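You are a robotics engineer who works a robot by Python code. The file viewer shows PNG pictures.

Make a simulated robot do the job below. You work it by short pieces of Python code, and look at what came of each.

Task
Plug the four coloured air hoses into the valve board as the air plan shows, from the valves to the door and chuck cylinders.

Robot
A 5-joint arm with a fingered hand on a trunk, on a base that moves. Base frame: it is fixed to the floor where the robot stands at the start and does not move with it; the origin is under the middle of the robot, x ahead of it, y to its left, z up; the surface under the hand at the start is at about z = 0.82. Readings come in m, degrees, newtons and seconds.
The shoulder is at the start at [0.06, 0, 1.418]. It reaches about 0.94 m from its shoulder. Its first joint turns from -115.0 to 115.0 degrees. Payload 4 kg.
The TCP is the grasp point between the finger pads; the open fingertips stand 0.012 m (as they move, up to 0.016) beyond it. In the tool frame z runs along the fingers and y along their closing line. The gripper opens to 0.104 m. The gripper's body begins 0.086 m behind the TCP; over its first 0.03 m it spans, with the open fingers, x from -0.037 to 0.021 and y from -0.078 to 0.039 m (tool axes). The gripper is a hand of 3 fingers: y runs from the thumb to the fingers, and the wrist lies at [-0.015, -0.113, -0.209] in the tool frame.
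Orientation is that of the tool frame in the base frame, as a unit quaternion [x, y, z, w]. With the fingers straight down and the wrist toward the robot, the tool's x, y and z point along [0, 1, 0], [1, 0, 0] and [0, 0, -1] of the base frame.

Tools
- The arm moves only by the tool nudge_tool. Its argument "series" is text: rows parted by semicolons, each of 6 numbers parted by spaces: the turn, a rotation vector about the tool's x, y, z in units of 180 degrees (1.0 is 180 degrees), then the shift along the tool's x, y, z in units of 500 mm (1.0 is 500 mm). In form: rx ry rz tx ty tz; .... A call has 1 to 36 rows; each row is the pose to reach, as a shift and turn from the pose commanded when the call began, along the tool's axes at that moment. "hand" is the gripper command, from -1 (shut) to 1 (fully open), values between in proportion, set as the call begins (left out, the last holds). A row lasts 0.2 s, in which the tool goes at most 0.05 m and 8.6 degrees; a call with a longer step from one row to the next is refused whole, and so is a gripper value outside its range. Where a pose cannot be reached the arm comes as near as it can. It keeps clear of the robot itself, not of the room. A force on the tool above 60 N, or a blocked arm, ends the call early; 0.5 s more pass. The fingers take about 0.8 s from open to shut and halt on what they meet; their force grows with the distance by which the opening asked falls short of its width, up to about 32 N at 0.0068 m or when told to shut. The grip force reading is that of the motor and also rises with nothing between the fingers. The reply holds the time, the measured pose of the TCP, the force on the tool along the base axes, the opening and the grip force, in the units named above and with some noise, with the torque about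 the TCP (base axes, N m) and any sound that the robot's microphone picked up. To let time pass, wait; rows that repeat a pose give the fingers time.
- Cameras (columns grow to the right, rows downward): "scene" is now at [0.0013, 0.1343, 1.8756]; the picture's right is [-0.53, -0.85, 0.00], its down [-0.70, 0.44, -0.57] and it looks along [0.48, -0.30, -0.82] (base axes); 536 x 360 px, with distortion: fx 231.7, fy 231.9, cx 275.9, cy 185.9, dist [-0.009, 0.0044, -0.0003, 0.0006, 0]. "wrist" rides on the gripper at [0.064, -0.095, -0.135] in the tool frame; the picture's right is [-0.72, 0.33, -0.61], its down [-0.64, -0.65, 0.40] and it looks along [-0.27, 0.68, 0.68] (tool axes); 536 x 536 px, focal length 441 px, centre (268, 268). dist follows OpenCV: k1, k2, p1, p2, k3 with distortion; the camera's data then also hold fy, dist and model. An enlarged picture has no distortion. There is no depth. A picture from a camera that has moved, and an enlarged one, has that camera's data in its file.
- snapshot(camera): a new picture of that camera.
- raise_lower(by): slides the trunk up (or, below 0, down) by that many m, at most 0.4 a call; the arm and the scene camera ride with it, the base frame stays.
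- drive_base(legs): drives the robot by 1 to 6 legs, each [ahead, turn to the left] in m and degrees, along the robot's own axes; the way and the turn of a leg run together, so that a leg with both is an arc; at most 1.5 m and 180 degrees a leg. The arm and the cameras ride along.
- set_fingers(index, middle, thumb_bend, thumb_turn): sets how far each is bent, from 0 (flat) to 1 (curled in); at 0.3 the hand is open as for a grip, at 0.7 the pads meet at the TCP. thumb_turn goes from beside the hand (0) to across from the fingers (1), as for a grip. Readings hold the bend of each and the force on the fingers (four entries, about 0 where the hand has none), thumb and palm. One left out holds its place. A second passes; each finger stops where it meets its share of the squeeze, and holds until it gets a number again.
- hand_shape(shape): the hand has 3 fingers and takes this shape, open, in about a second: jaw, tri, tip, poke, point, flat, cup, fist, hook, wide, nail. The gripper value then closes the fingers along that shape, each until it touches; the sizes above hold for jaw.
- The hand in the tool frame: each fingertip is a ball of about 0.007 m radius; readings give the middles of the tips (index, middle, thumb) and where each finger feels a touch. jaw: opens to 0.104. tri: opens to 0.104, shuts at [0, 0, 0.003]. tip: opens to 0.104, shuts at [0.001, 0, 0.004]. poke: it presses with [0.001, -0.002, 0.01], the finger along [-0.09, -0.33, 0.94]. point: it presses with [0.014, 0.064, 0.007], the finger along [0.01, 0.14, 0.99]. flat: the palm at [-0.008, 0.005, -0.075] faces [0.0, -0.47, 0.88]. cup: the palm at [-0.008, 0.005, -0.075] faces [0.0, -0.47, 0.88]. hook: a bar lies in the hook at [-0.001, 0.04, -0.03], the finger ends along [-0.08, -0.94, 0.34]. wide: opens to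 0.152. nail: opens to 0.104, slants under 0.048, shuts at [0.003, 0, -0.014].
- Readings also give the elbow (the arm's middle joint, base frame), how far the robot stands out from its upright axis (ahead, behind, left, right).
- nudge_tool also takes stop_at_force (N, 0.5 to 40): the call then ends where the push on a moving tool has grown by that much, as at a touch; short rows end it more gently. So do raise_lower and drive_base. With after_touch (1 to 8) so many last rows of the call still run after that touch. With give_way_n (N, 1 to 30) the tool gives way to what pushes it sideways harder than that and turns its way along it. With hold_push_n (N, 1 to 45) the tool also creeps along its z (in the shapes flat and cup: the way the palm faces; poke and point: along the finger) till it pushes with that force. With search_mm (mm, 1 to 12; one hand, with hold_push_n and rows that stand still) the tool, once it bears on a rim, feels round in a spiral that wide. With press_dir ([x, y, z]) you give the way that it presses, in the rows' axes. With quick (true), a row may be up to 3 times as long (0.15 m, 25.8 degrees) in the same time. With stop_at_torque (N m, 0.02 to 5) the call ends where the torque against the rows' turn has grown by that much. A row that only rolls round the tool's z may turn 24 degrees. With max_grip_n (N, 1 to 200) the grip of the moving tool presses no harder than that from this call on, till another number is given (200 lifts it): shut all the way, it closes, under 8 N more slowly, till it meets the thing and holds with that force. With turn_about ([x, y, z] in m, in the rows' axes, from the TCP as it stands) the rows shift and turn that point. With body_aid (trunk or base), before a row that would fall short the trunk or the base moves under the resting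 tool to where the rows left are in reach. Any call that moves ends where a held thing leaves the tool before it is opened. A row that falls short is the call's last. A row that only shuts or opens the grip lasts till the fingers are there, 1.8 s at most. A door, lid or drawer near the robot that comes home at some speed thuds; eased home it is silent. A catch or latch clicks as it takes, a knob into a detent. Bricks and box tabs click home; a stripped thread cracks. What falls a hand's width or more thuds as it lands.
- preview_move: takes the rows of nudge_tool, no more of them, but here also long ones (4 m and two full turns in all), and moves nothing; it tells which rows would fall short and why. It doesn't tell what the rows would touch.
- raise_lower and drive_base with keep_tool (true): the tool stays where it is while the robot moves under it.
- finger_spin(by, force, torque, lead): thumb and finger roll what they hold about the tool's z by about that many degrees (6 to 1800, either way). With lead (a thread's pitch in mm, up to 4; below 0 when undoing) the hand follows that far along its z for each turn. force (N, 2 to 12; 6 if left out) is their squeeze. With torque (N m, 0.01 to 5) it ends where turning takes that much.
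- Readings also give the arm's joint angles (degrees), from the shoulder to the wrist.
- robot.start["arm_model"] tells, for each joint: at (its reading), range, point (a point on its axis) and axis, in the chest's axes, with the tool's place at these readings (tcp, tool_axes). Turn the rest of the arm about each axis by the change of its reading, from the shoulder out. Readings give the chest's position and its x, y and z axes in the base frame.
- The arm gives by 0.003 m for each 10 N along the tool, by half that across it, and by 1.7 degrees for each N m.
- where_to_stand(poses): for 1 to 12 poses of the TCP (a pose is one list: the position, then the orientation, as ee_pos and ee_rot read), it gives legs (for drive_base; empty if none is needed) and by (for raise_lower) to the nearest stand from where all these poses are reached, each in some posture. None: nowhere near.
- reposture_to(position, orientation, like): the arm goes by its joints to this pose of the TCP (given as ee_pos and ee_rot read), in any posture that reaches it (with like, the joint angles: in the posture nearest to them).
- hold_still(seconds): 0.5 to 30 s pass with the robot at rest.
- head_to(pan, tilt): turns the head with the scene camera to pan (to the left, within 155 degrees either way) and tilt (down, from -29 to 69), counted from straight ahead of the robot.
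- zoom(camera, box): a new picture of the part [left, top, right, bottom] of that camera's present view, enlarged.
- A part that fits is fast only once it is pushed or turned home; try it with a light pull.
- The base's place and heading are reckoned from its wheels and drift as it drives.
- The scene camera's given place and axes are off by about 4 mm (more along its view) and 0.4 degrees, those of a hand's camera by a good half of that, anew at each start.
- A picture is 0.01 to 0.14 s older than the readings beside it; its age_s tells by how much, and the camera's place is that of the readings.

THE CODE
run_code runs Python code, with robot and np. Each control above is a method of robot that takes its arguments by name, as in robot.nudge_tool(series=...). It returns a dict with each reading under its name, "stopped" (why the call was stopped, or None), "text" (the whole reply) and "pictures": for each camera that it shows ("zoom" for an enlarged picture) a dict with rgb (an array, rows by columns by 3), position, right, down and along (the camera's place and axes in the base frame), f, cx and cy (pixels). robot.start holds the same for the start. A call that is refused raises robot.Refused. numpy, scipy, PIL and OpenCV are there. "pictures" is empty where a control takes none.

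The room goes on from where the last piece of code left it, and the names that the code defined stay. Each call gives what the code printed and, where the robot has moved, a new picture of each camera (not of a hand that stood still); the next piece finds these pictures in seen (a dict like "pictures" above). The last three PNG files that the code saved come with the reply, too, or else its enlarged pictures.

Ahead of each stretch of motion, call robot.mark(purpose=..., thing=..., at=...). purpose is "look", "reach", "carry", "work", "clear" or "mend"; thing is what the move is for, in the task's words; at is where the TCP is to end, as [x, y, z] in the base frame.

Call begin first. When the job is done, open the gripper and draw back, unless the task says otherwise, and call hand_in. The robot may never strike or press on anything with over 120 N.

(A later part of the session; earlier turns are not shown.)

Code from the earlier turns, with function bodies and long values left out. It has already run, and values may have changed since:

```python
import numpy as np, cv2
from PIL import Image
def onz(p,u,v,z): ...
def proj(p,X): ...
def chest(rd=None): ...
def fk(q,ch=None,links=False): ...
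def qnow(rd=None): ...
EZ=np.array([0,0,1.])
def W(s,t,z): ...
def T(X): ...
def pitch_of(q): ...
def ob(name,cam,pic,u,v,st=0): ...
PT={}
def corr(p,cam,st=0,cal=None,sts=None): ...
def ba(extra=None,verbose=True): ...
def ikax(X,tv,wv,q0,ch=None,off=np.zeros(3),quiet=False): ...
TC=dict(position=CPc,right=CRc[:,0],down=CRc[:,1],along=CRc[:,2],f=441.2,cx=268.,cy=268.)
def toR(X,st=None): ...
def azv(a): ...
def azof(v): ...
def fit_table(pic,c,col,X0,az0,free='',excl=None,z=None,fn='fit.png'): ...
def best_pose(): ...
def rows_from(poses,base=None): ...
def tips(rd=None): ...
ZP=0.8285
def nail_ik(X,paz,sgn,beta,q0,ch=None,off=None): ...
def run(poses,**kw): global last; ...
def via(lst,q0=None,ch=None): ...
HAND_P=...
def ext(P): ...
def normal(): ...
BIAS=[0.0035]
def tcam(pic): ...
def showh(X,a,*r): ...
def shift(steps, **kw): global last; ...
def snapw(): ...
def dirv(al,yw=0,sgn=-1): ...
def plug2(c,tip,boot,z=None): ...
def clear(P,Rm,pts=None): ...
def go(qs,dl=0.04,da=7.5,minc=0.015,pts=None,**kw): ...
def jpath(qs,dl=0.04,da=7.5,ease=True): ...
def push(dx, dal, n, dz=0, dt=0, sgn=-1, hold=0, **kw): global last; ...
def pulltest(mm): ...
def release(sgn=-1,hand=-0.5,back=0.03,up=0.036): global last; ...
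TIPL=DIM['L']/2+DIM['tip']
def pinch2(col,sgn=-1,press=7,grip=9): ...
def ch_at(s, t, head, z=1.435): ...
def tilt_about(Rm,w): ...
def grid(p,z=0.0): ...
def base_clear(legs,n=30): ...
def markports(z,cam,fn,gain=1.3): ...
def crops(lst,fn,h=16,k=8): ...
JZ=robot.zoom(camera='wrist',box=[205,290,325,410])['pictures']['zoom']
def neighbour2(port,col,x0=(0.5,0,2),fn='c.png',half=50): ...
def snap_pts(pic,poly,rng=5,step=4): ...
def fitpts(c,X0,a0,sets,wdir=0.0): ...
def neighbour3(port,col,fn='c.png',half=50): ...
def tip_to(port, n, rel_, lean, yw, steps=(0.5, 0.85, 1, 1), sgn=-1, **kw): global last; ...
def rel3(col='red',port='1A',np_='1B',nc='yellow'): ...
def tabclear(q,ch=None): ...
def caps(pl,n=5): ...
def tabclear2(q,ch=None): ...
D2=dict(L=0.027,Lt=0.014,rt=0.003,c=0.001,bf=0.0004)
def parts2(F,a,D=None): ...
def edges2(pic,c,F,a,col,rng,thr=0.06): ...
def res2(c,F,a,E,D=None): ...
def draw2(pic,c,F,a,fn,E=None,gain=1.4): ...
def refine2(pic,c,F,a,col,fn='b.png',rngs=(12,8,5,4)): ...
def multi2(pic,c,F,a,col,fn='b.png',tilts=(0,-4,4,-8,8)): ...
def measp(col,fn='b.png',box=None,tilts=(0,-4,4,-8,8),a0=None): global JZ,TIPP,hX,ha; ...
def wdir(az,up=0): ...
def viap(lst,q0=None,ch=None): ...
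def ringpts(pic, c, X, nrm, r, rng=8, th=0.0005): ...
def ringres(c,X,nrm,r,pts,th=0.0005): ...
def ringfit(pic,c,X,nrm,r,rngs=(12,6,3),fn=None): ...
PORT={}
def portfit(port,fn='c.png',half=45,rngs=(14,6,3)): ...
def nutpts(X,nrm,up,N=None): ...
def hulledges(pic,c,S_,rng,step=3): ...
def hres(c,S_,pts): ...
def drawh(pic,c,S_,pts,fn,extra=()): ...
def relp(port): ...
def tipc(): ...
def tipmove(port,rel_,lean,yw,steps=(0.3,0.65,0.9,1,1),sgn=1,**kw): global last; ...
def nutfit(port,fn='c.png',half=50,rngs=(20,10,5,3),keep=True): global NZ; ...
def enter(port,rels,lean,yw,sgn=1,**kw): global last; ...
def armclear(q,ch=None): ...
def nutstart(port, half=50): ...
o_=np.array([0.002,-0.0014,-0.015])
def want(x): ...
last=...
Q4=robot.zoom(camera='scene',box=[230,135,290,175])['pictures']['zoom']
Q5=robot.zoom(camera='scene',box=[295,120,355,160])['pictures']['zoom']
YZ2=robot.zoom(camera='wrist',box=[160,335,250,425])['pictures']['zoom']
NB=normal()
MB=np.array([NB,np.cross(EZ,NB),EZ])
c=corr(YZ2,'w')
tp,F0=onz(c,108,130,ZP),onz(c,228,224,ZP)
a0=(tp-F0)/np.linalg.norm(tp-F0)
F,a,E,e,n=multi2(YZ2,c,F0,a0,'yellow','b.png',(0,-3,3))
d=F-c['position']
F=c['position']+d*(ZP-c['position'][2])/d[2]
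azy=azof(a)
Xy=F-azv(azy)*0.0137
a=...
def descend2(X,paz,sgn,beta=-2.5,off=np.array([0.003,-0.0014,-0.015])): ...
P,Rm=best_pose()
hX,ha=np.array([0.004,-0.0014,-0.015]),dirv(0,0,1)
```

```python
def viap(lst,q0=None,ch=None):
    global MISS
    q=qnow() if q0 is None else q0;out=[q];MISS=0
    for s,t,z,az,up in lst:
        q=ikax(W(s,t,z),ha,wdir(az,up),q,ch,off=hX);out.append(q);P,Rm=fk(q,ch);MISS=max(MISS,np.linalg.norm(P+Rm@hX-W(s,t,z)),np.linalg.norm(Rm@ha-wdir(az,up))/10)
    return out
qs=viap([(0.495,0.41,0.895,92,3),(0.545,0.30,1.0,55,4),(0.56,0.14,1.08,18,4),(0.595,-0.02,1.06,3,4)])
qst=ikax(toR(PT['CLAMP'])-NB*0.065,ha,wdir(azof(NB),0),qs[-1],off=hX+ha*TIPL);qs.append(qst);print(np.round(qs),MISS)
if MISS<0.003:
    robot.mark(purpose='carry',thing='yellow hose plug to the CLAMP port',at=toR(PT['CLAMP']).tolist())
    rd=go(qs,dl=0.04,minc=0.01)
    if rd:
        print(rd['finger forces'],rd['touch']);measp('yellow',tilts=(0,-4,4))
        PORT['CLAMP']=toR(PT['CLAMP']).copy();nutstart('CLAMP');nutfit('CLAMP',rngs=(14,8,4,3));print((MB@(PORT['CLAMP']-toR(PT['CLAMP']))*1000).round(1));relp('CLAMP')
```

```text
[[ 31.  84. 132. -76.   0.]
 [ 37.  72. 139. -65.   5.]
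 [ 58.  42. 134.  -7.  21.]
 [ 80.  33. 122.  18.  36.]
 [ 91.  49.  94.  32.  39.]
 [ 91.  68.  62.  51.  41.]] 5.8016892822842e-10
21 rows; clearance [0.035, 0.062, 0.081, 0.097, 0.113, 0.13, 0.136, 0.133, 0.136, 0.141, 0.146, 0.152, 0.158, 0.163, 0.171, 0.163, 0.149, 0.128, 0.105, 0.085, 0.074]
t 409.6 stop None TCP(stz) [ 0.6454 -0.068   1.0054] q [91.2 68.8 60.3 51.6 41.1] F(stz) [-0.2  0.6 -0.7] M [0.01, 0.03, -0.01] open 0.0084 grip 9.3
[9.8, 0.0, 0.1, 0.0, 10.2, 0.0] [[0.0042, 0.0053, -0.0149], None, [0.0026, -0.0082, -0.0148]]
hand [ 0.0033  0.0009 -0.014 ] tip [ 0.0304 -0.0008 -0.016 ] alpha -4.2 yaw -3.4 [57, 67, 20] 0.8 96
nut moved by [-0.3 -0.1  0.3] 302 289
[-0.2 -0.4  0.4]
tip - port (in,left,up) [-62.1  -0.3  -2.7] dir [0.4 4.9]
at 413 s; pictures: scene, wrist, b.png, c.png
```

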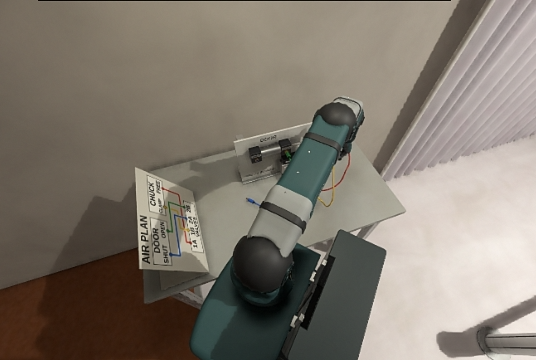

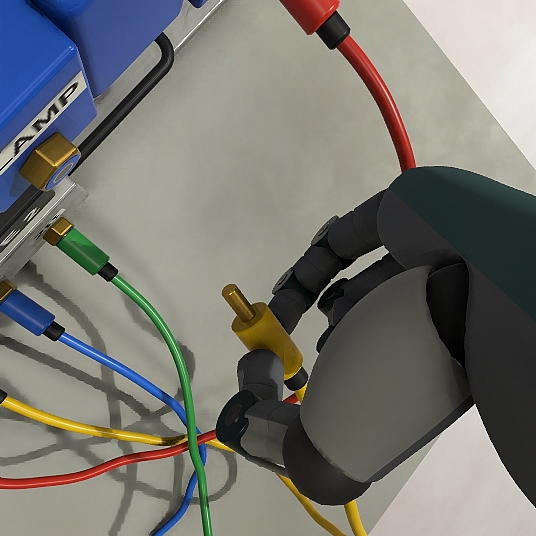

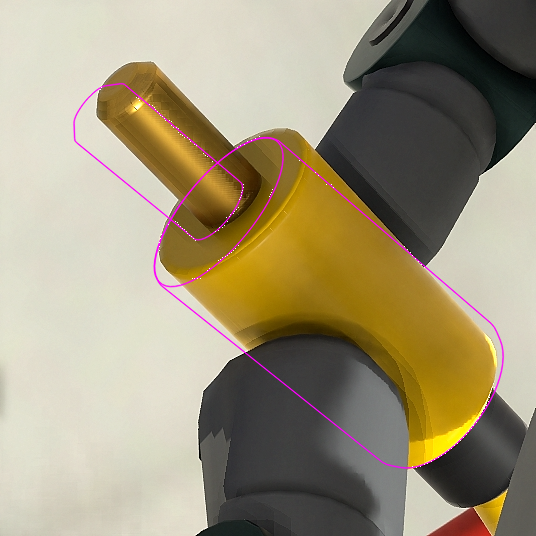

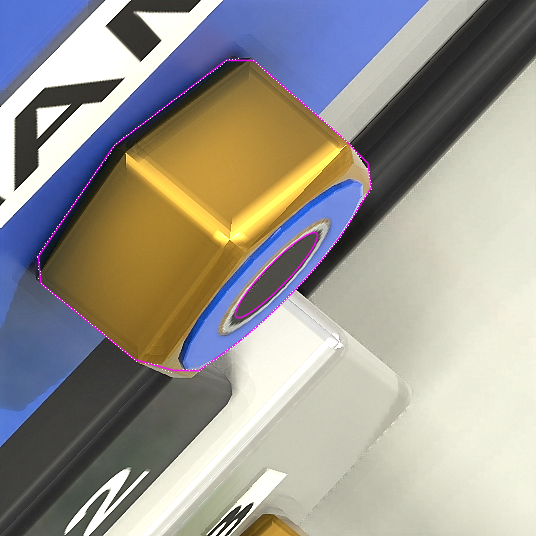

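```python
hX=np.array([0.0035,0.0,-0.0165]);measp('yellow',tilts=(0,-4,4),a0=dirv(-15,1,1));relp('CLAMP');print(last['finger forces'],last['touch'])
cp,cR=chest()
for dz in (0,-0.07):
  for al in (-12,-8,-5,-2):
    ch=(cp+dz*EZ,cR);yw=np.degrees(np.arcsin(ha[1]));tg=PORT['CLAMP']+NB*0.004;q2=ikax(tg,dirv(al,yw,1),NB,qnow(),ch,off=tipc(),quiet=True);P,Rm=fk(q2,ch);print(dz,al,q2.round(0),np.linalg.norm(P+Rm@tipc()-tg).round(4),clear(P,Rm,HAND_P))
```

```text
hand [ 0.0052 -0.001  -0.017 ] tip [ 0.031  -0.001  -0.0255] alpha -18.2 yaw 0.0 [177, 193, 72] 0.47 433
tip - port (in,left,up) [-61.4  -6.1   4.9] dir [-10.7  13.7]
[9.8, 0.0, 0.1, 0.0, 10.2, 0.0] [[0.0042, 0.0053, -0.0149], None, [0.0026, -0.0082, -0.0148]]
0 -12 [87. 93. 12. 82. 39.] 0.01 {'board': 0.028, 'cyl': 0.011, 'valve': 0.06, 'table': 0.172, 'card': 0.646}
0 -8 [87. 93. 12. 81. 41.] 0.0045 {'board': 0.028, 'cyl': 0.01, 'valve': 0.059, 'table': 0.172, 'card': 0.649}
0 -5 [87. 93. 12. 80. 43.] 0.0002 {'board': 0.027, 'cyl': 0.009, 'valve': 0.059, 'table': 0.171, 'card': 0.65}
0 -2 [86. 82. 35. 66. 45.] 0.0 {'board': 0.03, 'cyl': 0.012, 'valve': 0.058, 'table': 0.172, 'card': 0.648}
-0.07 -12 [87. 87. 12. 89. 39.] 0.0078 {'board': 0.026, 'cyl': 0.008, 'valve': 0.058, 'table': 0.171, 'card': 0.647}
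-0.07 -8 [87. 87. 12. 88. 41.] 0.0022 {'board': 0.026, 'cyl': 0.008, 'valve': 0.058, 'table': 0.171, 'card': 0.65}
-0.07 -5 [87. 79. 28. 78. 43.] 0.0 {'board': 0.027, 'cyl': 0.009, 'valve': 0.059, 'table': 0.171, 'card': 0.651}
-0.07 -2 [86. 73. 40. 69. 45.] 0.0 {'board': 0.03, 'cyl': 0.012, 'valve': 0.058, 'table': 0.172, 'card': 0.648}
at 416 s; pictures: b.png
```

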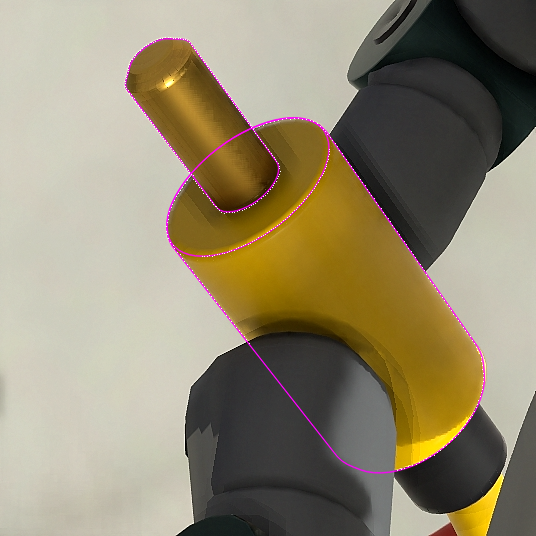

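```python
robot.mark(purpose='work',thing='yellow hose plug into the CLAMP port',at=toR(PT['CLAMP']).tolist())
rd=tipmove('CLAMP',(-10,0.5,1.0),-3,0)
def measq(col):
    # several leans as starts, best kept
    global hX,ha,JZ,TIPP
    JZ=robot.zoom(camera='wrist',box=[195,270,315,390])['pictures']['zoom'];c=tcam(JZ);al0,yw0=np.degrees(np.arcsin(ha[[2,1]]));best=None
    X=hX+(hX-TC['position'])/np.linalg.norm(hX-TC['position'])*BIAS[0]
    for da in (0,-4,4,8,-8,13):
        a=dirv(al0+da,yw0,1)
        try: r=refine2(JZ,c,X+a*0.0137,a,col,None,(14,8,4))
        except Exception: continue
        if best is None or r[4]>best[4]: best=r
        if r[4]>330: break
    F,a,E,e,n=multi2(JZ,c,best[0],best[1],col,'b.png',(0,-3,3));TIPP=F+a*D2['Lt']
    X=F-a*0.0137;d=X-TC['position'];hX,ha=X-d/np.linalg.norm(d)*BIAS[0],a;showh(hX,ha,[len(x) for x in E],round(e,2),n)
measq('yellow');nutfit('CLAMP');relp('CLAMP')
```

```text
[87. 79. 39. 65. 43.] {'board': 0.03, 'cyl': 0.025, 'valve': 0.067, 'table': 0.173, 'card': 0.649}
t 417.2 stop None TCP(stz) [ 0.6952 -0.0591  1.0031] q [87.5 78.6 40.7 63.9 43.3] F(stz) [0.8 0.3 1.1] M [0.02, -0.01, 0.01] open 0.0095 grip 10.1
[10.2, 0.0, 0.1, 0.0, 10.3, 0.1] [[0.0036, 0.0053, -0.0139], None, [0.0044, -0.0092, -0.0151]]
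hand [ 0.0052 -0.0009 -0.017 ] tip [ 0.031  -0.0009 -0.0256] alpha -18.4 yaw 0.1 [157, 191, 71] 0.4 387
nut moved by [-1.1 -0.6 -0.1] 102 96
tip - port (in,left,up) [-11.5   1.4   1.6] dir [-9.9 11.8]
at 417 s; pictures: scene, wrist, b.png, c.png
```

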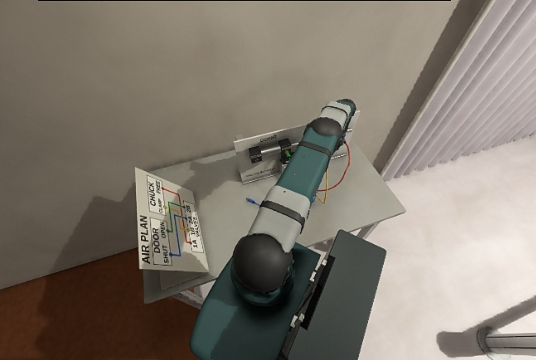

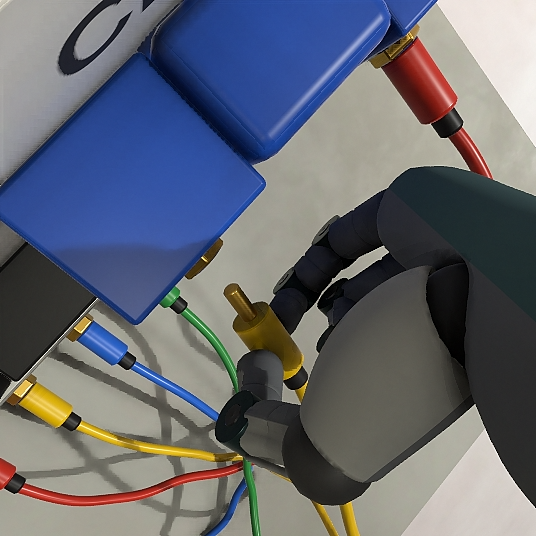

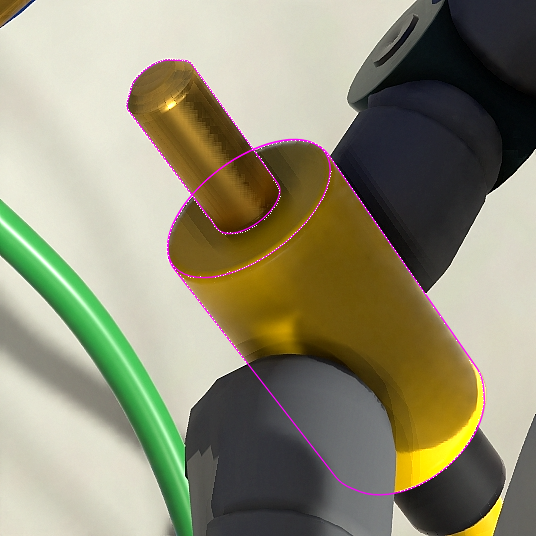

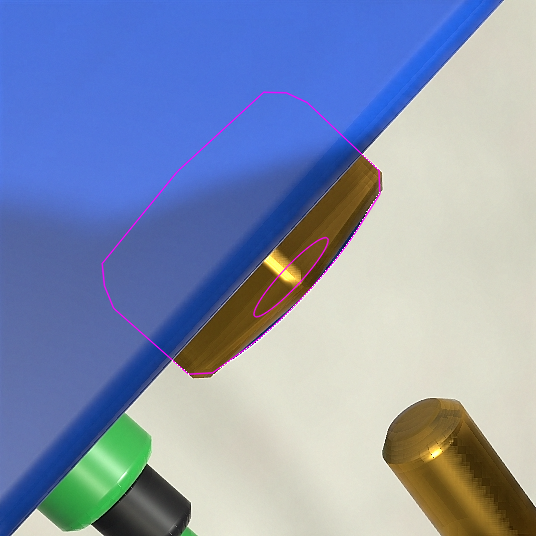

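```python
rd=enter('CLAMP',[(-6,0,0),(-3,0,0),(-0.5,0,0),(1.5,-0.2,0.2),(3.2,-0.3,0.3),(4.8,-0.3,0.3)],-3.5,0,stop_at_force=2.5)
measq('yellow');relp('CLAMP')
```

```text
{'board': 0.029, 'cyl': 0.011, 'valve': 0.058, 'table': 0.172, 'card': 0.65}
t 419.2 stop stopped in row 6: the force on the tool changed by as much as was asked; the commanded pose now lies on the row's line, as far along as the tool got TCP(stz) [ 0.7093 -0.0613  1.0007] q [86.7 84.7 28.4 70.4 43.7] F(stz) [-0.2 -0.4  1.7] M [-0.05, -0.04, 0.05] open 0.0092 grip 10.3
[9.7, 0.0, 0.0, 0.0, 10.8, 0.0] [[0.0029, 0.0061, -0.0142], None, [0.0029, -0.0084, -0.0152]]
hand [ 0.0042 -0.0009 -0.0168] tip [ 0.0296 -0.0017 -0.0264] alpha -20.8 yaw -1.7 [150, 98, 71] 0.48 307
tip - port (in,left,up) [ 4.9 -0.1  1.4] dir [-9.7 14.4]
at 419 s; pictures: scene, wrist, b.png
```

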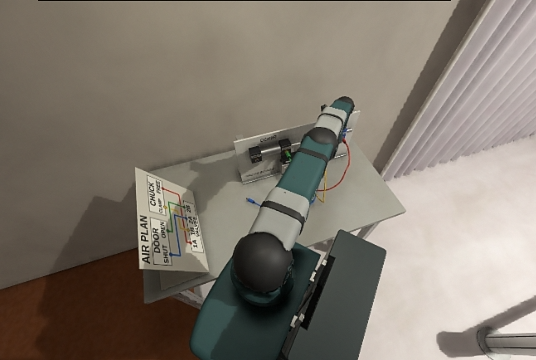

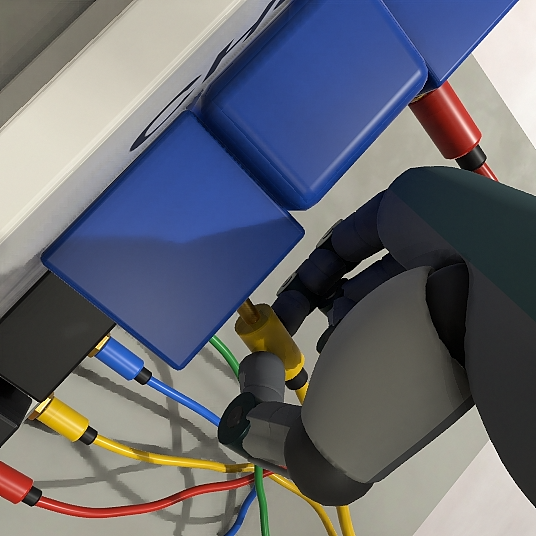

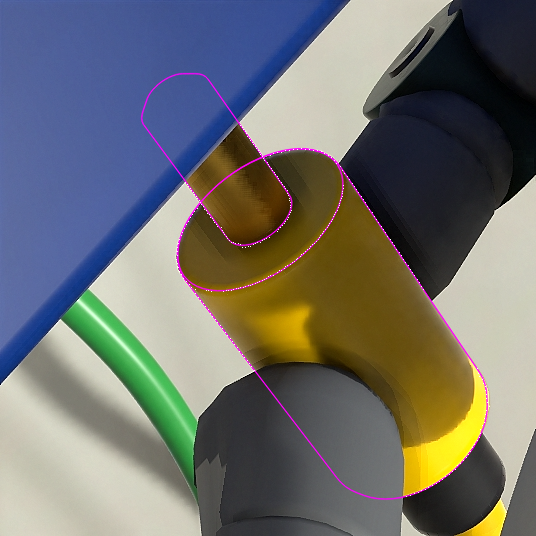

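```python
rd=push(0.3,1.5,6,dz=6.0,dt=-4.5,sgn=1,hold=1,stop_at_force=8)
ha=dirv(-5,-1,1);measq('yellow');relp('CLAMP')
```

```text
hand lean -3.3 0.1
t 420.8 stop None TCP(stz) [ 0.7098 -0.0644  1.0071] q [86.9 82.6 31.8 68.1 44.3] F(stz) [-0.5  2.  -0.8] M [-0.02, -0.03, 0.06] open 0.0086 grip 10.1
[8.8, 0.0, 0.1, 0.0, 9.2, 0.1] [[0.0038, 0.0057, -0.0131], None, [0.0033, -0.0075, -0.0152]] []
hand [ 0.0039 -0.0005 -0.0157] tip [ 0.031  -0.0007 -0.018 ] alpha -4.9 yaw -0.4 [155, 88, 69] 0.44 297
tip - port (in,left,up) [ 6.  -0.4 -0.6] dir [-1.2  2.3]
at 421 s; pictures: scene, wrist, b.png
```

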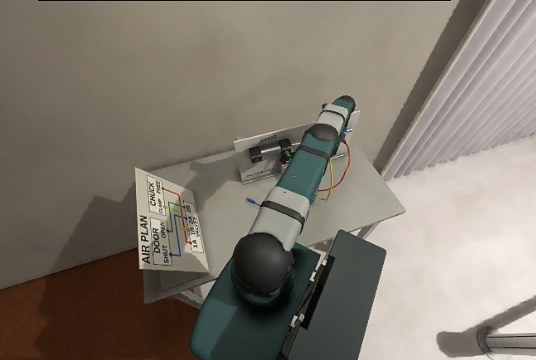

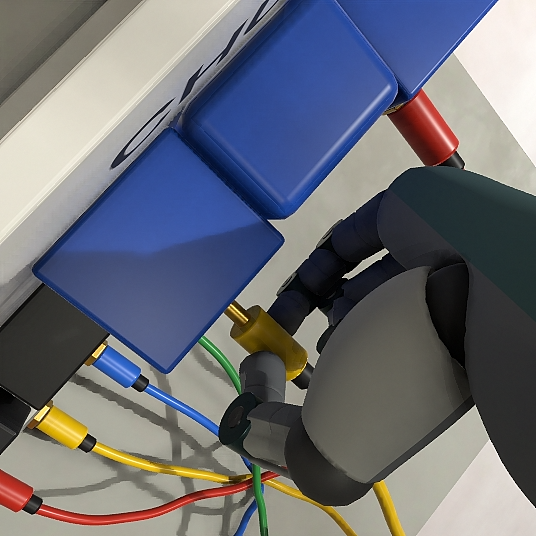

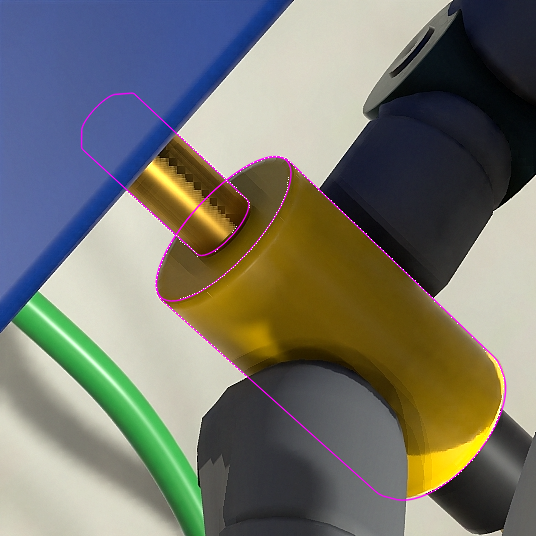

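```python
rd=push(18,11,10,dz=0.5,dt=0,sgn=1,hand=-1,max_grip_n=26,stop_at_force=22)
z_=robot.zoom(camera='wrist',box=[195,275,315,395])['pictures']['zoom']
```

```text
hand lean -2.3 0.1
t 423.3 stop None TCP(stz) [ 0.7282 -0.0676  1.0058] q [86.1 71.2 55.4 43.7 51.6] F(stz) [-14.1   0.   -0.1] M [0.03, -0.1, -0.13] open 0.0064 grip 26.2
[23.3, 0.0, 0.1, 0.1, 23.6, 0.1] [[0.0034, 0.0068, -0.0127], None, [-0.0001, -0.0077, -0.0146]] ['heard: snap']
at 423 s; pictures: scene, wrist, 1072_zoom.png
```

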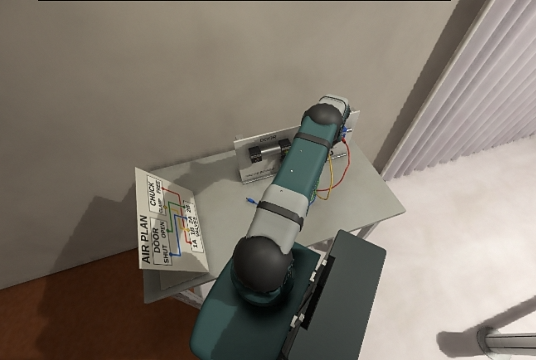

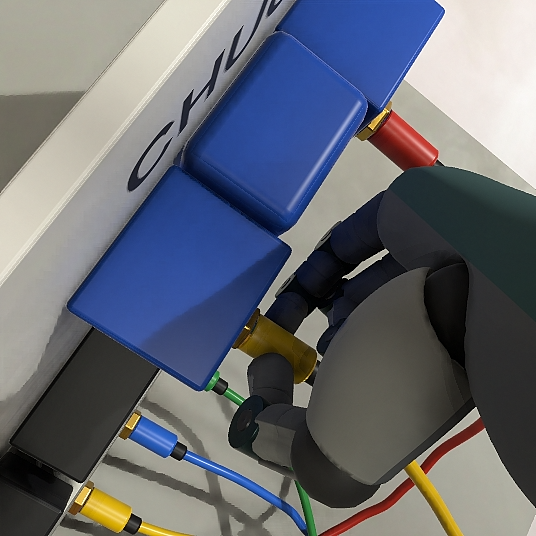

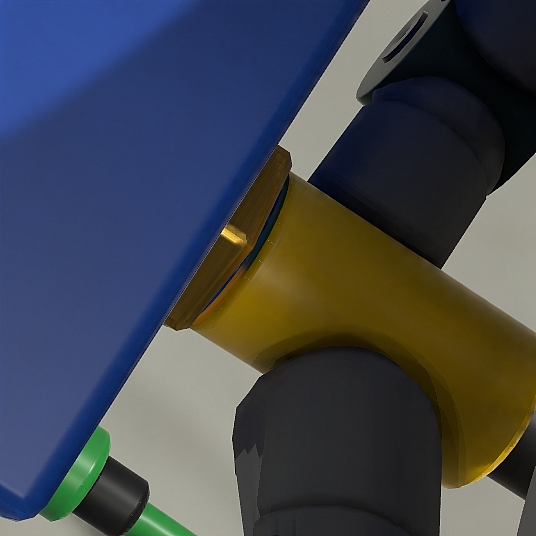

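```python
hX,ha=np.array([0.001,-0.001,-0.016]),dirv(6,-3,1)
rd=pulltest(12)
z_=robot.zoom(camera='wrist',box=[195,275,315,395])['pictures']['zoom']
```

```text
t 425.1 stop None TCP(stz) [ 0.7221 -0.0679  1.0075] q [86.5 69.9 57.8 42.4 50.6] F(stz) [ 9.   2.  -2.6] M [0.03, 0.14, 0.1] open 0.0061 grip 26.6
[24.7, 0.0, 0.1, 0.0, 25.1, 0.0] ['mean force: [9.3, 0.67, -1.16]']
at 425 s; pictures: scene, wrist, 1076_zoom.png
```

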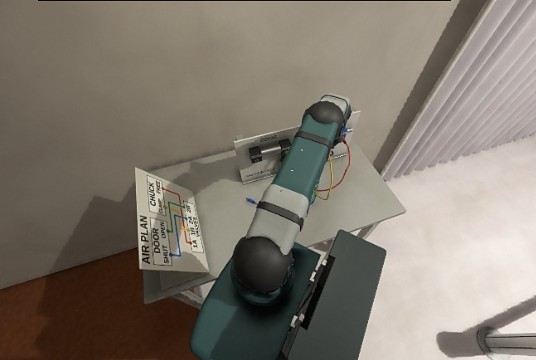

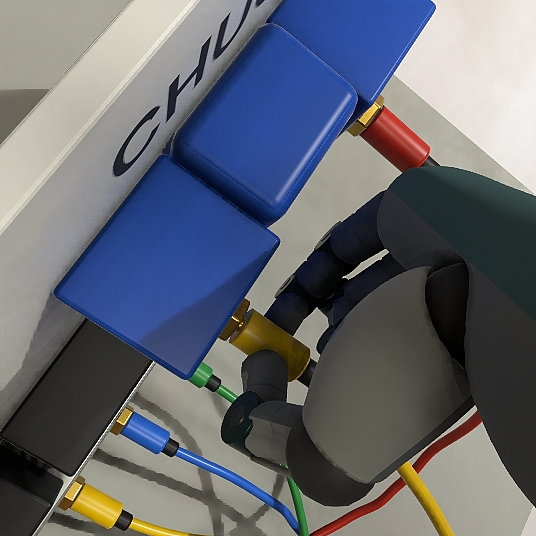

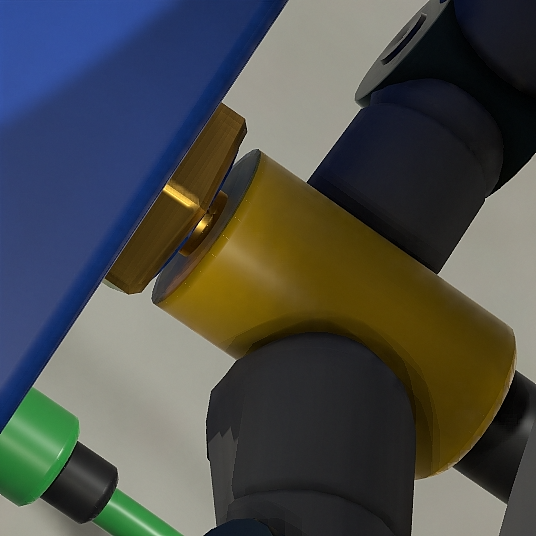

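```python
robot.mark(purpose='work',thing='yellow hose plug into the CLAMP port',at=toR(PT['CLAMP']).tolist())
rd=shift([(k,0,-0.5) for k in (3,6,9,11.5,13.5,15,15)])
z_=robot.zoom(camera='wrist',box=[195,275,315,395])['pictures']['zoom']
```

```text
t 426.5 stop None TCP(stz) [ 0.7276 -0.0689  1.0064] q [86.  71.6 54.6 44.2 51.9] F(stz) [-17.2  -0.7  -1.1] M [-0.01, -0.12, -0.2] open 0.0061 grip 26.1
[25.5, 0.0, 0.0, 0.1, 25.6, 0.0] []
at 427 s; pictures: scene, wrist, 1080_zoom.png
```

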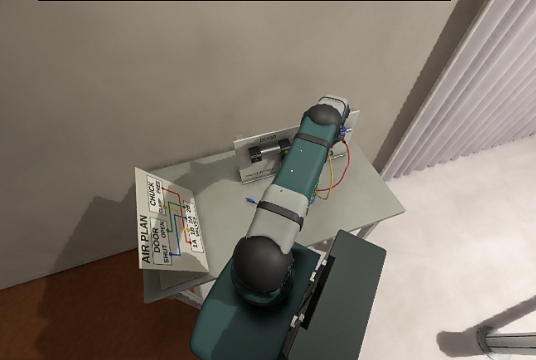

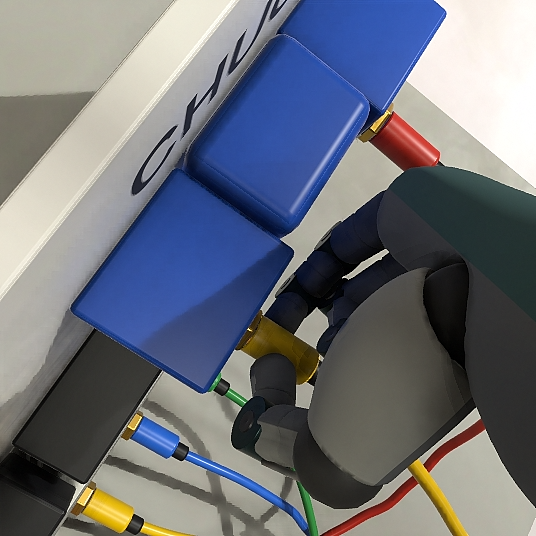

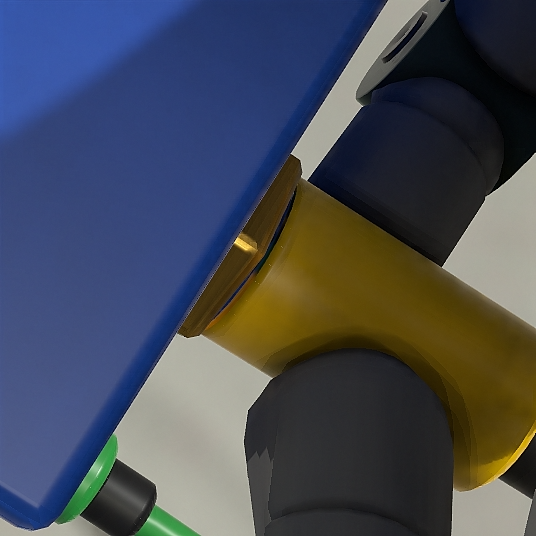

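```python
rd=pulltest(10.8)
z_=robot.zoom(camera='wrist',box=[195,275,315,395])['pictures']['zoom']
```

```text
t 427.8 stop None TCP(stz) [ 0.7258 -0.0673  1.0077] q [86.4 70.5 56.6 43.  51. ] F(stz) [ 5.8  1.4 -0.5] M [0.02, 0.08, 0.05] open 0.006 grip 25.8
[25.6, 0.1, 0.1, 0.0, 26.2, 0.1] ['mean force: [4.38, -0.07, -0.74]']
at 428 s; pictures: scene, wrist, 1084_zoom.png
```

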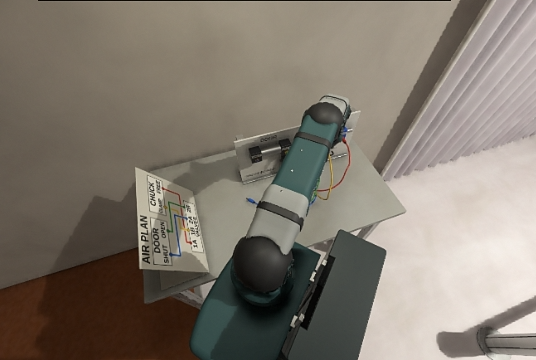

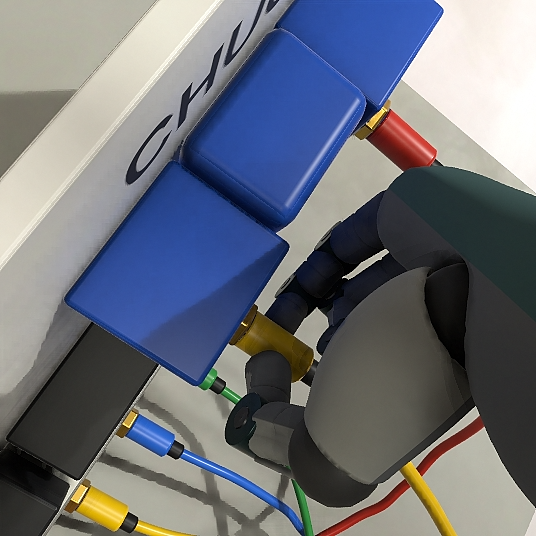

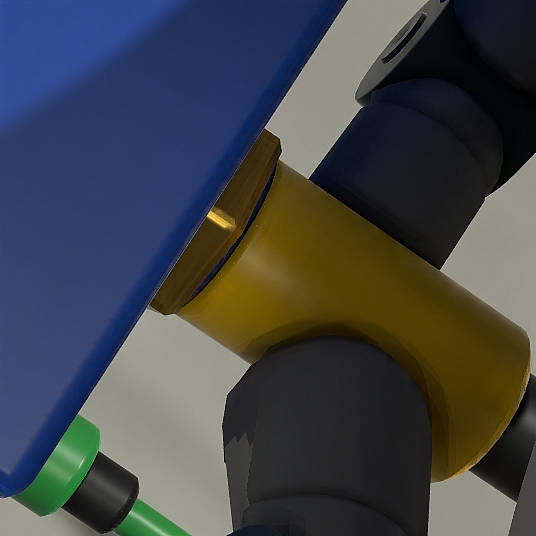

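```python
robot.mark(purpose='clear',thing='yellow hose plug in CLAMP',at=W(0.69,-0.09,1.05).tolist())
rd=release(sgn=1)
BZ=robot.zoom(camera='scene',box=[225,182,285,222])['pictures']['zoom'];Image.fromarray(BZ['rgb']).save('a.png')
```

```text
t 430.5 stop None TCP(stz) [ 0.6882 -0.0865  1.0465] q [89.7 62.7 65.2 41.4 47.8] F(stz) [-0.2 -1.2  0.1] M [0.01, 0.0, 0.02] open 0.0266 grip 0.2
at 431 s; pictures: scene, wrist, a.png
```

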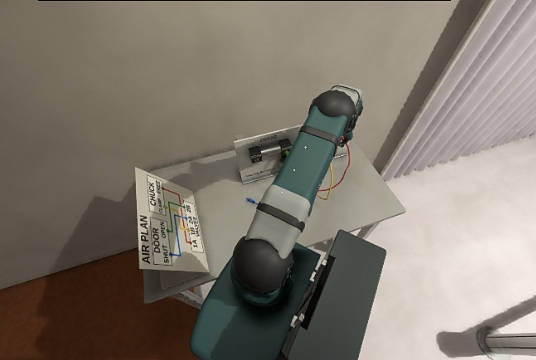

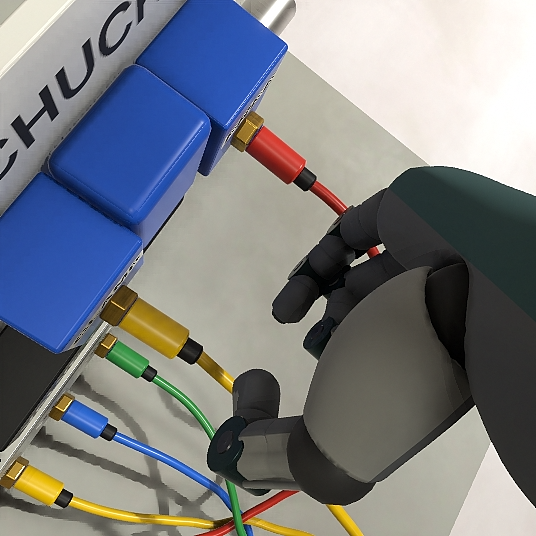

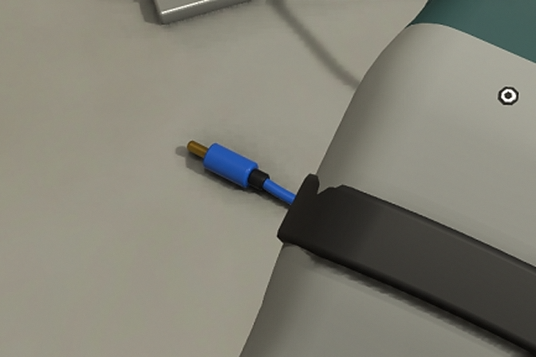

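```python
Xb,azb=fit_table(BZ,corr(BZ,'s'),'blue',onz(corr(BZ,'s'),230,166,ZP),45,excl=lambda x,y:(x>262),fn='b.png');plug2(corr(BZ,'s'),(189,145),(267,184))
print('shoulder',T(fk(qnow(),links=True)[2][1]))
q3,al3=nail_ik(Xb,azb,1,-2.5,np.array([50,80,100,-50,40.]),off=o_);print(q3.round(0),al3,clear(*fk(q3),HAND_P))
for s_,t_,az in [(0.62,0.35,60),(0.58,0.38,75),(0.55,0.39,85),(0.52,0.40,92),(0.48,0.39,100)]:
    q,al=nail_ik(W(s_,t_,ZP),az,1,-2.5,q3,off=o_);print(s_,t_,az,q.round(0),round(al))
```

```text
blue [0.662  0.3132 0.8285] az 42.4 r,L 0.0075 0.0276 inl 0.98
[0.6617 0.3131 0.8285] 42.1 len 0.0504
shoulder [0.2114 0.3598 1.3463]
[ 53.  88. 108. -69.  50.] 37.51393032409654 {'board': 0.098, 'cyl': 0.125, 'valve': 0.155, 'table': 0.0, 'card': 0.209}
0.62 0.35 60 [ 49.  84. 115. -63.  31.] 21
0.58 0.38 75 [ 44.  83. 120. -64.  18.] 12
0.55 0.39 85 [ 42.  83. 123. -66.   8.] 5
0.52 0.4 92 [ 39.  85. 126. -71.   3.] 2
0.48 0.39 100 [ 40.  88. 130. -78.  -8.] -5
at 431 s; pictures: b.png
```

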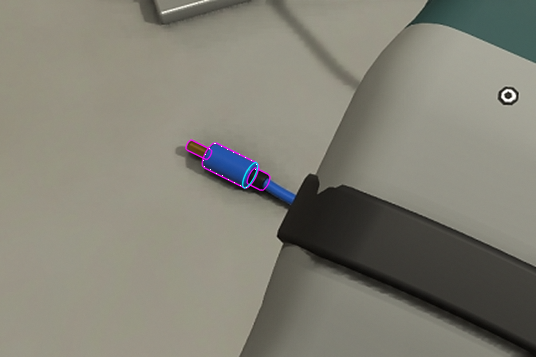

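```python
robot.mark(purpose='reach',thing='free plug of the blue hose',at=Xb.tolist())
qh,al=nail_ik(Xb+0.07*EZ,54,1,-2.5,q3,off=o_);print(qh.round(0),al,pitch_of(qh),pitch_of(qnow()))
qs=via([(0.62,-0.03,1.10,82,46),(0.58,0.16,1.08,72,42),(0.63,0.29,0.97,58,38)])+[qh];print(np.round(qs))
rd=go(qs,dl=0.045,hand=-0.42)
c_=corr(snapw(),'w');u,v=proj(c_,Xb+azv(azb)*0.007);BZ2=robot.zoom(camera='wrist',box=[int(u)-50,int(v)-50,int(u)+50,int(v)+50])['pictures']['zoom'];c=corr(BZ2,'w')
F,a,E,e,n=multi2(BZ2,c,Xb+azv(azb)*0.0137,azv(azb),'blue','b.png',(0,-3,3));print(T(F),azof(a),np.degrees(np.arcsin(a[2])),e,n)
```

```text
[ 53.  71. 120. -56.  34.] 23.16993603700794 45.012063585376005 79.29909101119463
[[ 90.  63.  65.  41.  48.]
 [ 90.  46.  91.  35.  46.]
 [ 76.  31. 130.   1.  42.]
 [ 57.  53. 130. -35.  38.]
 [ 53.  71. 120. -56.  34.]]
16 rows; clearance [0.069, 0.099, 0.129, 0.149, 0.165, 0.172, 0.169, 0.158, 0.128, 0.099, 0.083, 0.076, 0.079, 0.077, 0.068, 0.067]
t 434.2 stop None TCP(stz) [0.6653 0.3147 0.8813] q [ 53.1  71.6 119.2 -55.7  33.9] F(stz) [ 0.5 -0.2 -0.3] M [-0.06, -0.02, -0.01] open 0.0297 grip 0.1
[0.6729 0.3215 0.8288] 42.65102719020518 0.28165695278878894 0.4154081955829507 219
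at 434 s; pictures: scene, wrist, b.png
```

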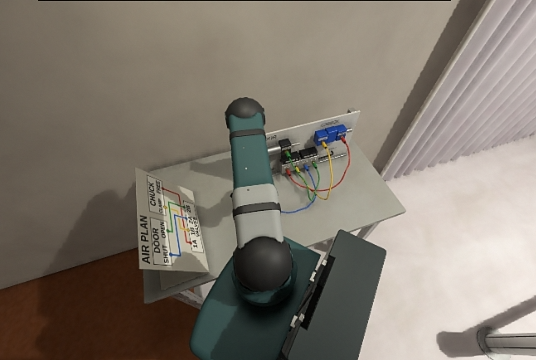

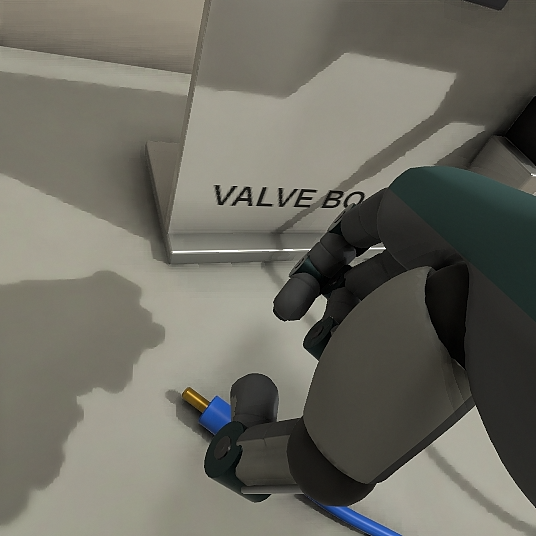

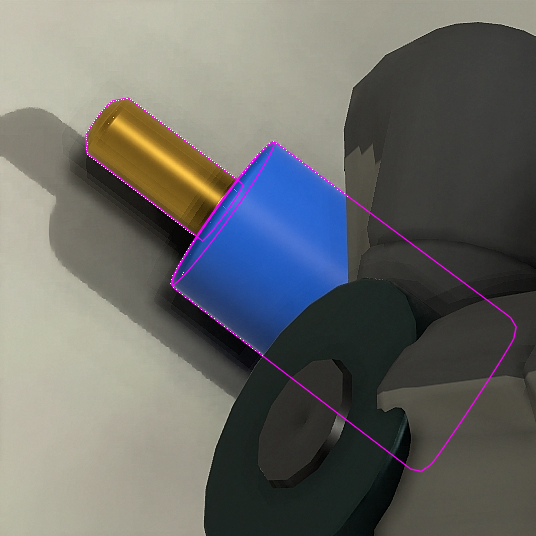

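```python
Xb=F-a*0.0137;Xb[2]=ZP;zs=ZP+0.002
way=[(T(Xb)[0]-0.0015,T(Xb)[1]-0.0015,zs+0.025,54),(T(Xb)[0]-0.0015,T(Xb)[1]-0.0015,zs,54)]
q=qnow();qs=[q]
for s_,t_,z,az in way: q,al=nail_ik(W(s_,t_,z),az,1,-2.5,q,off=o_);qs.append(q)
rd=run([fk(x) for x in jpath(qs,0.02,7)]);print(tips(),rd['finger forces'])
robot.mark(purpose='work',thing='free plug of the blue hose (turned for the pinch)',at=W(0.535,0.374,zs).tolist())
qs=[q]
for s_,t_,az in [(0.622,0.340,64),(0.577,0.362,76),(0.535,0.374,88)]: q,al=nail_ik(W(s_,t_,zs),az,1,-2.5,q,off=o_);qs.append(q)
rd=run([fk(x) for x in jpath(qs,0.014,5)]);print(al,tips(),rd['finger forces'])
z_=robot.zoom(camera='wrist',box=[180,260,340,420])['pictures']['zoom']
```

```text
t 435.5 stop None TCP(stz) [0.6643 0.3116 0.8154] q [ 53.4  82.9 109.1 -56.8  33.1] F(stz) [-0.9  0.3  0.9] M [0.03, 0.03, -0.01] open 0.0295 grip 0.0
[[0.6802 0.298  0.8289]
 [0.6448 0.2958 0.8555]
 [0.6432 0.3239 0.8292]] [0.0, 0.1, 0.0, 0.0, 1.4, 0.0]
t 438.4 stop None TCP(stz) [0.5378 0.3725 0.8146] q [ 44.1  83.9 125.  -68.6   1.9] F(stz) [-0.7  0.6 -0.4] M [-0.01, -0.02, 0.0] open 0.0295 grip 0.0
1.1078989994273265 [[0.5595 0.3731 0.8285]
 [0.5313 0.3634 0.8613]
 [0.5143 0.3751 0.8287]] [0.1, 0.1, 0.0, 0.0, 0.0, 0.1]
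at 438 s; pictures: scene, wrist, 1105_zoom.png
```

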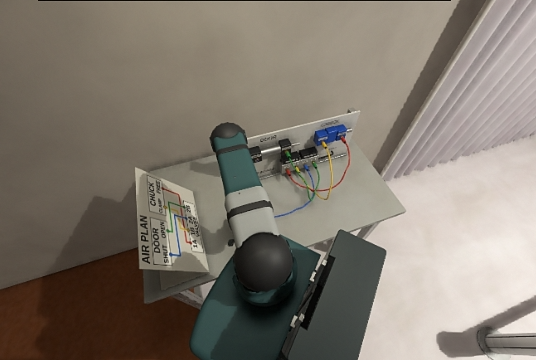

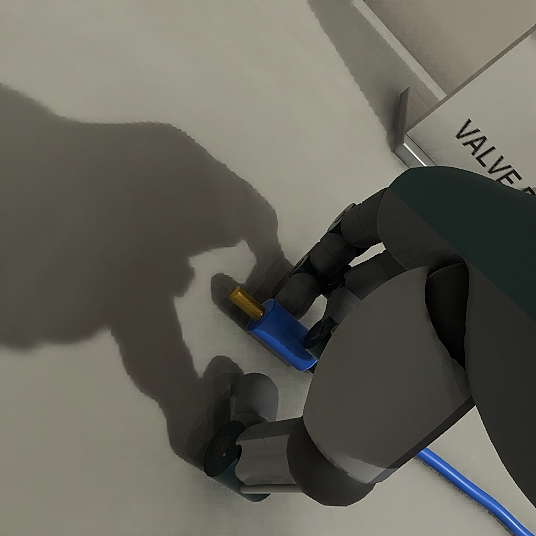

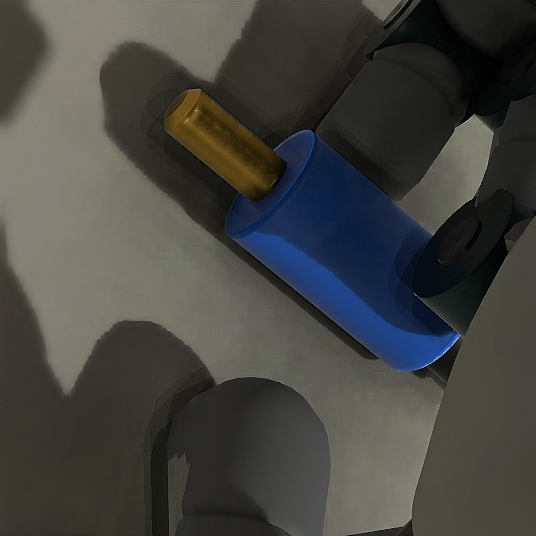

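```python
hX,ha=np.array([0.001,0.008,-0.015]),dirv(0,5,1)
JZ=robot.zoom(camera='wrist',box=[210,265,330,385])['pictures']['zoom'];c=tcam(JZ);P,Rm=best_pose();cw=corr(JZ,'w')
def px(u,v): return ((180+u*160/536-210)*536/120,(260+v*160/536-265)*536/120)
tp,F0=onz(cw,*px(177,108),ZP),onz(cw,*px(271,185),ZP);a0=(tp-F0)/np.linalg.norm(tp-F0);print(np.linalg.norm(tp-F0),azof(a0))
F,a,E,e,n=multi2(JZ,cw,F0,a0,'blue','b.png',(0,-3,3));print(T(F),azof(a),np.degrees(np.arcsin(a[2])),e,n)
azb=azof(a);d=F-cw['position'];Xb=cw['position']+d*(ZP-cw['position'][2])/d[2]-azv(azb)*0.0137;print(T(Xb),Rm.T@(Xb-P),nail_ik(Xb,azb,1,-2.5,qnow(),off=o_))
```

```text
0.014014105850955754 88.18014737431862
[0.5473 0.3833 0.8282] 88.0806197045548 0.7452681319228724 0.5274462934962987 394
[0.5466 0.3697 0.8285] [-0.0022  0.0092 -0.0134] (array([ 44.5951,  82.9791, 123.9249, -66.4096,   0.8446]), np.float64(0.5433820951711422))
at 438 s; pictures: b.png
```

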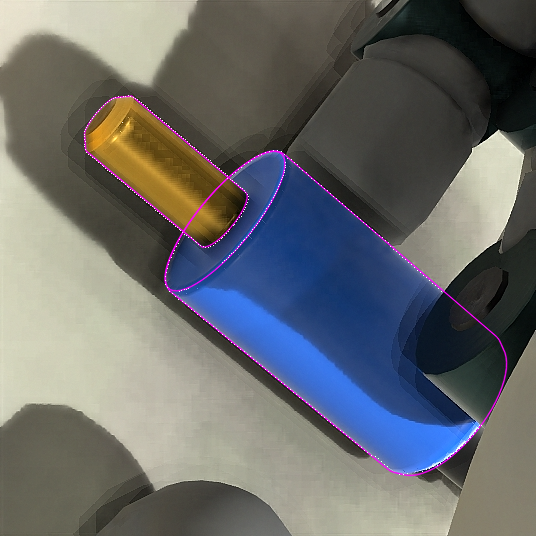

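```python
robot.mark(purpose='reach',thing='free plug of the blue hose',at=Xb.tolist())
P,Rm=best_pose();dv=Rm@np.array([-0.0058,0.0095,0]);dv[2]=0
rd=run([(P+dv*0.5+0.001*EZ,Rm),(P+dv,Rm)])
hX,ha=np.array([0.0035,0.0,-0.015]),dirv(0,0,1);measp('blue',tilts=(0,-3,3))
```

```text
t 439.4 stop None TCP(stz) [0.546  0.3662 0.8133] q [ 44.9  83.3 124.1 -67.1   1.2] F(stz) [-0.4  0.7 -0.1] M [0.01, 0.0, 0.02] open 0.0295 grip 0.1
hand [ 0.0037 -0.0009 -0.0154] tip [ 0.0309 -0.0008 -0.015 ] alpha 1.0 yaw 0.3 [221, 168, 59] 0.52 405
at 439 s; pictures: scene, wrist, b.png
```

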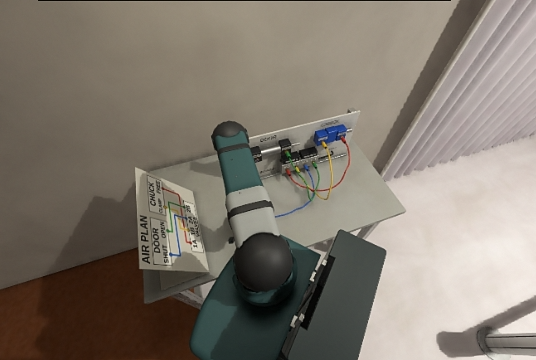

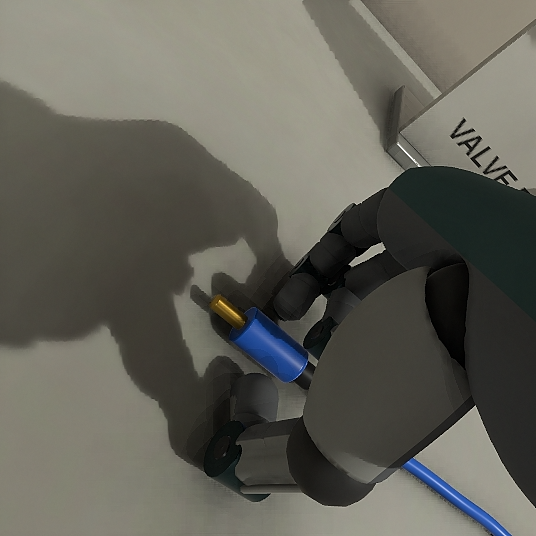

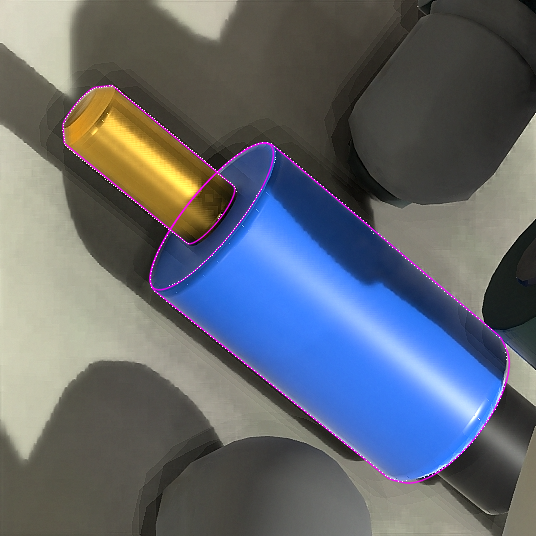

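```python
hX[1]=-0.0014
rd=pinch2('blue',sgn=1,grip=11)
hX,ha=np.array([0.0035,-0.0005,-0.0158]),dirv(0,0,1)
if min(rd['finger forces'][0],rd['finger forces'][4])>5:
    qs=viap([(0.555,0.345,0.90,72,3),(0.585,0.29,0.975,35,3)])
    qst=ikax(toR(PT['SHUT'])-NB*0.065,ha,wdir(azof(NB),-1),qs[-1],off=hX+ha*TIPL);qs.append(qst);print(np.round(qs),MISS)
    if MISS<0.003:
        robot.mark(purpose='carry',thing='blue hose plug to the SHUT port',at=toR(PT['SHUT']).tolist())
        rd=go(qs,dl=0.035,minc=0.01)
        if rd:
            print(rd['finger forces'],rd['touch']);ha=dirv(-4,-1,1);measq('blue')
            PORT['SHUT']=toR(PT['SHUT']).copy();nutstart('SHUT');nutfit('SHUT',rngs=(14,8,4,3));print((MB@(PORT['SHUT']-toR(PT['SHUT']))*1000).round(1));relp('SHUT')
```

```text
t 440.2 stop None TCP(stz) [0.5456 0.3672 0.8136] q [ 44.7  83.5 123.9 -67.    1.3] F(stz) [-1.   0.6  7.5] M [0.01, 0.15, -0.06] open 0.0298 grip 0.0
[0.7, 0.0, 0.0, 0.0, 6.4, 0.0]
t 442.1 stop None TCP(stz) [0.5459 0.3701 0.8131] q [ 44.6  83.6 123.9 -67.1   1.5] F(stz) [-2.  -1.5  6.5] M [0.02, 0.01, 0.01] open 0.0087 grip 10.9
[17.0, 0.1, 0.0, 0.0, 16.5, 0.0] [[0.0042, 0.008, -0.0139], [-0.0085, -0.0035, -0.0511], [0.0019, -0.0165, -0.0156]] [[0.0036, 0.0052, -0.0138], None, [0.002, -0.0115, -0.0151]]
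t 443.4 stop None TCP(stz) [0.5458 0.3695 0.8318] q [ 44.6  80.2 127.2 -67.1   1.5] F(stz) [0.4 0.1 0.2] M [0.02, -0.04, 0.01] open 0.0062 grip 10.9
[14.2, 0.1, 0.1, 0.0, 14.2, 0.1] [[0.0025, 0.0092, -0.0128], [-0.0088, -0.0031, -0.0594], [0.003, -0.0149, -0.0145]] [[0.0028, 0.0045, -0.0133], None, [0.003, -0.01, -0.0143]]
[[ 45.  80. 127. -67.   2.]
 [ 50.  61. 126. -22.  12.]
 [ 59.  49. 123.   4.  40.]
 [ 62.  46. 111.  24.  70.]] 6.962224875161367e-15
15 rows; clearance [0.02, 0.026, 0.037, 0.053, 0.072, 0.09, 0.104, 0.101, 0.101, 0.105, 0.106, 0.102, 0.094, 0.082, 0.076]
t 447.5 stop None TCP(stz) [0.6374 0.2532 1.0069] q [ 62.5  46.  111.4  23.8  69.8] F(stz) [-0.5  0.3  0.4] M [0.02, -0.02, 0.03] open 0.007 grip 10.9
[14.5, 0.0, 0.1, 0.1, 13.9, 0.0] [[0.0035, 0.0052, -0.0133], None, [0.0019, -0.0099, -0.0151]]
hand [-0.0094  0.0139  0.0031] tip [0.0165 0.0196 0.0091] alpha 12.7 yaw 12.1 [54, 30, 21] 0.72 76
nut moved by [-0.2  0.1  2.3] 166 107
[ 1.9 -0.9  1.8]
tip - port (in,left,up) [-81.3  -0.2 -32.2] dir [ -1.6 -18.4]
at 451 s; pictures: scene, wrist, b.png, c.png
```

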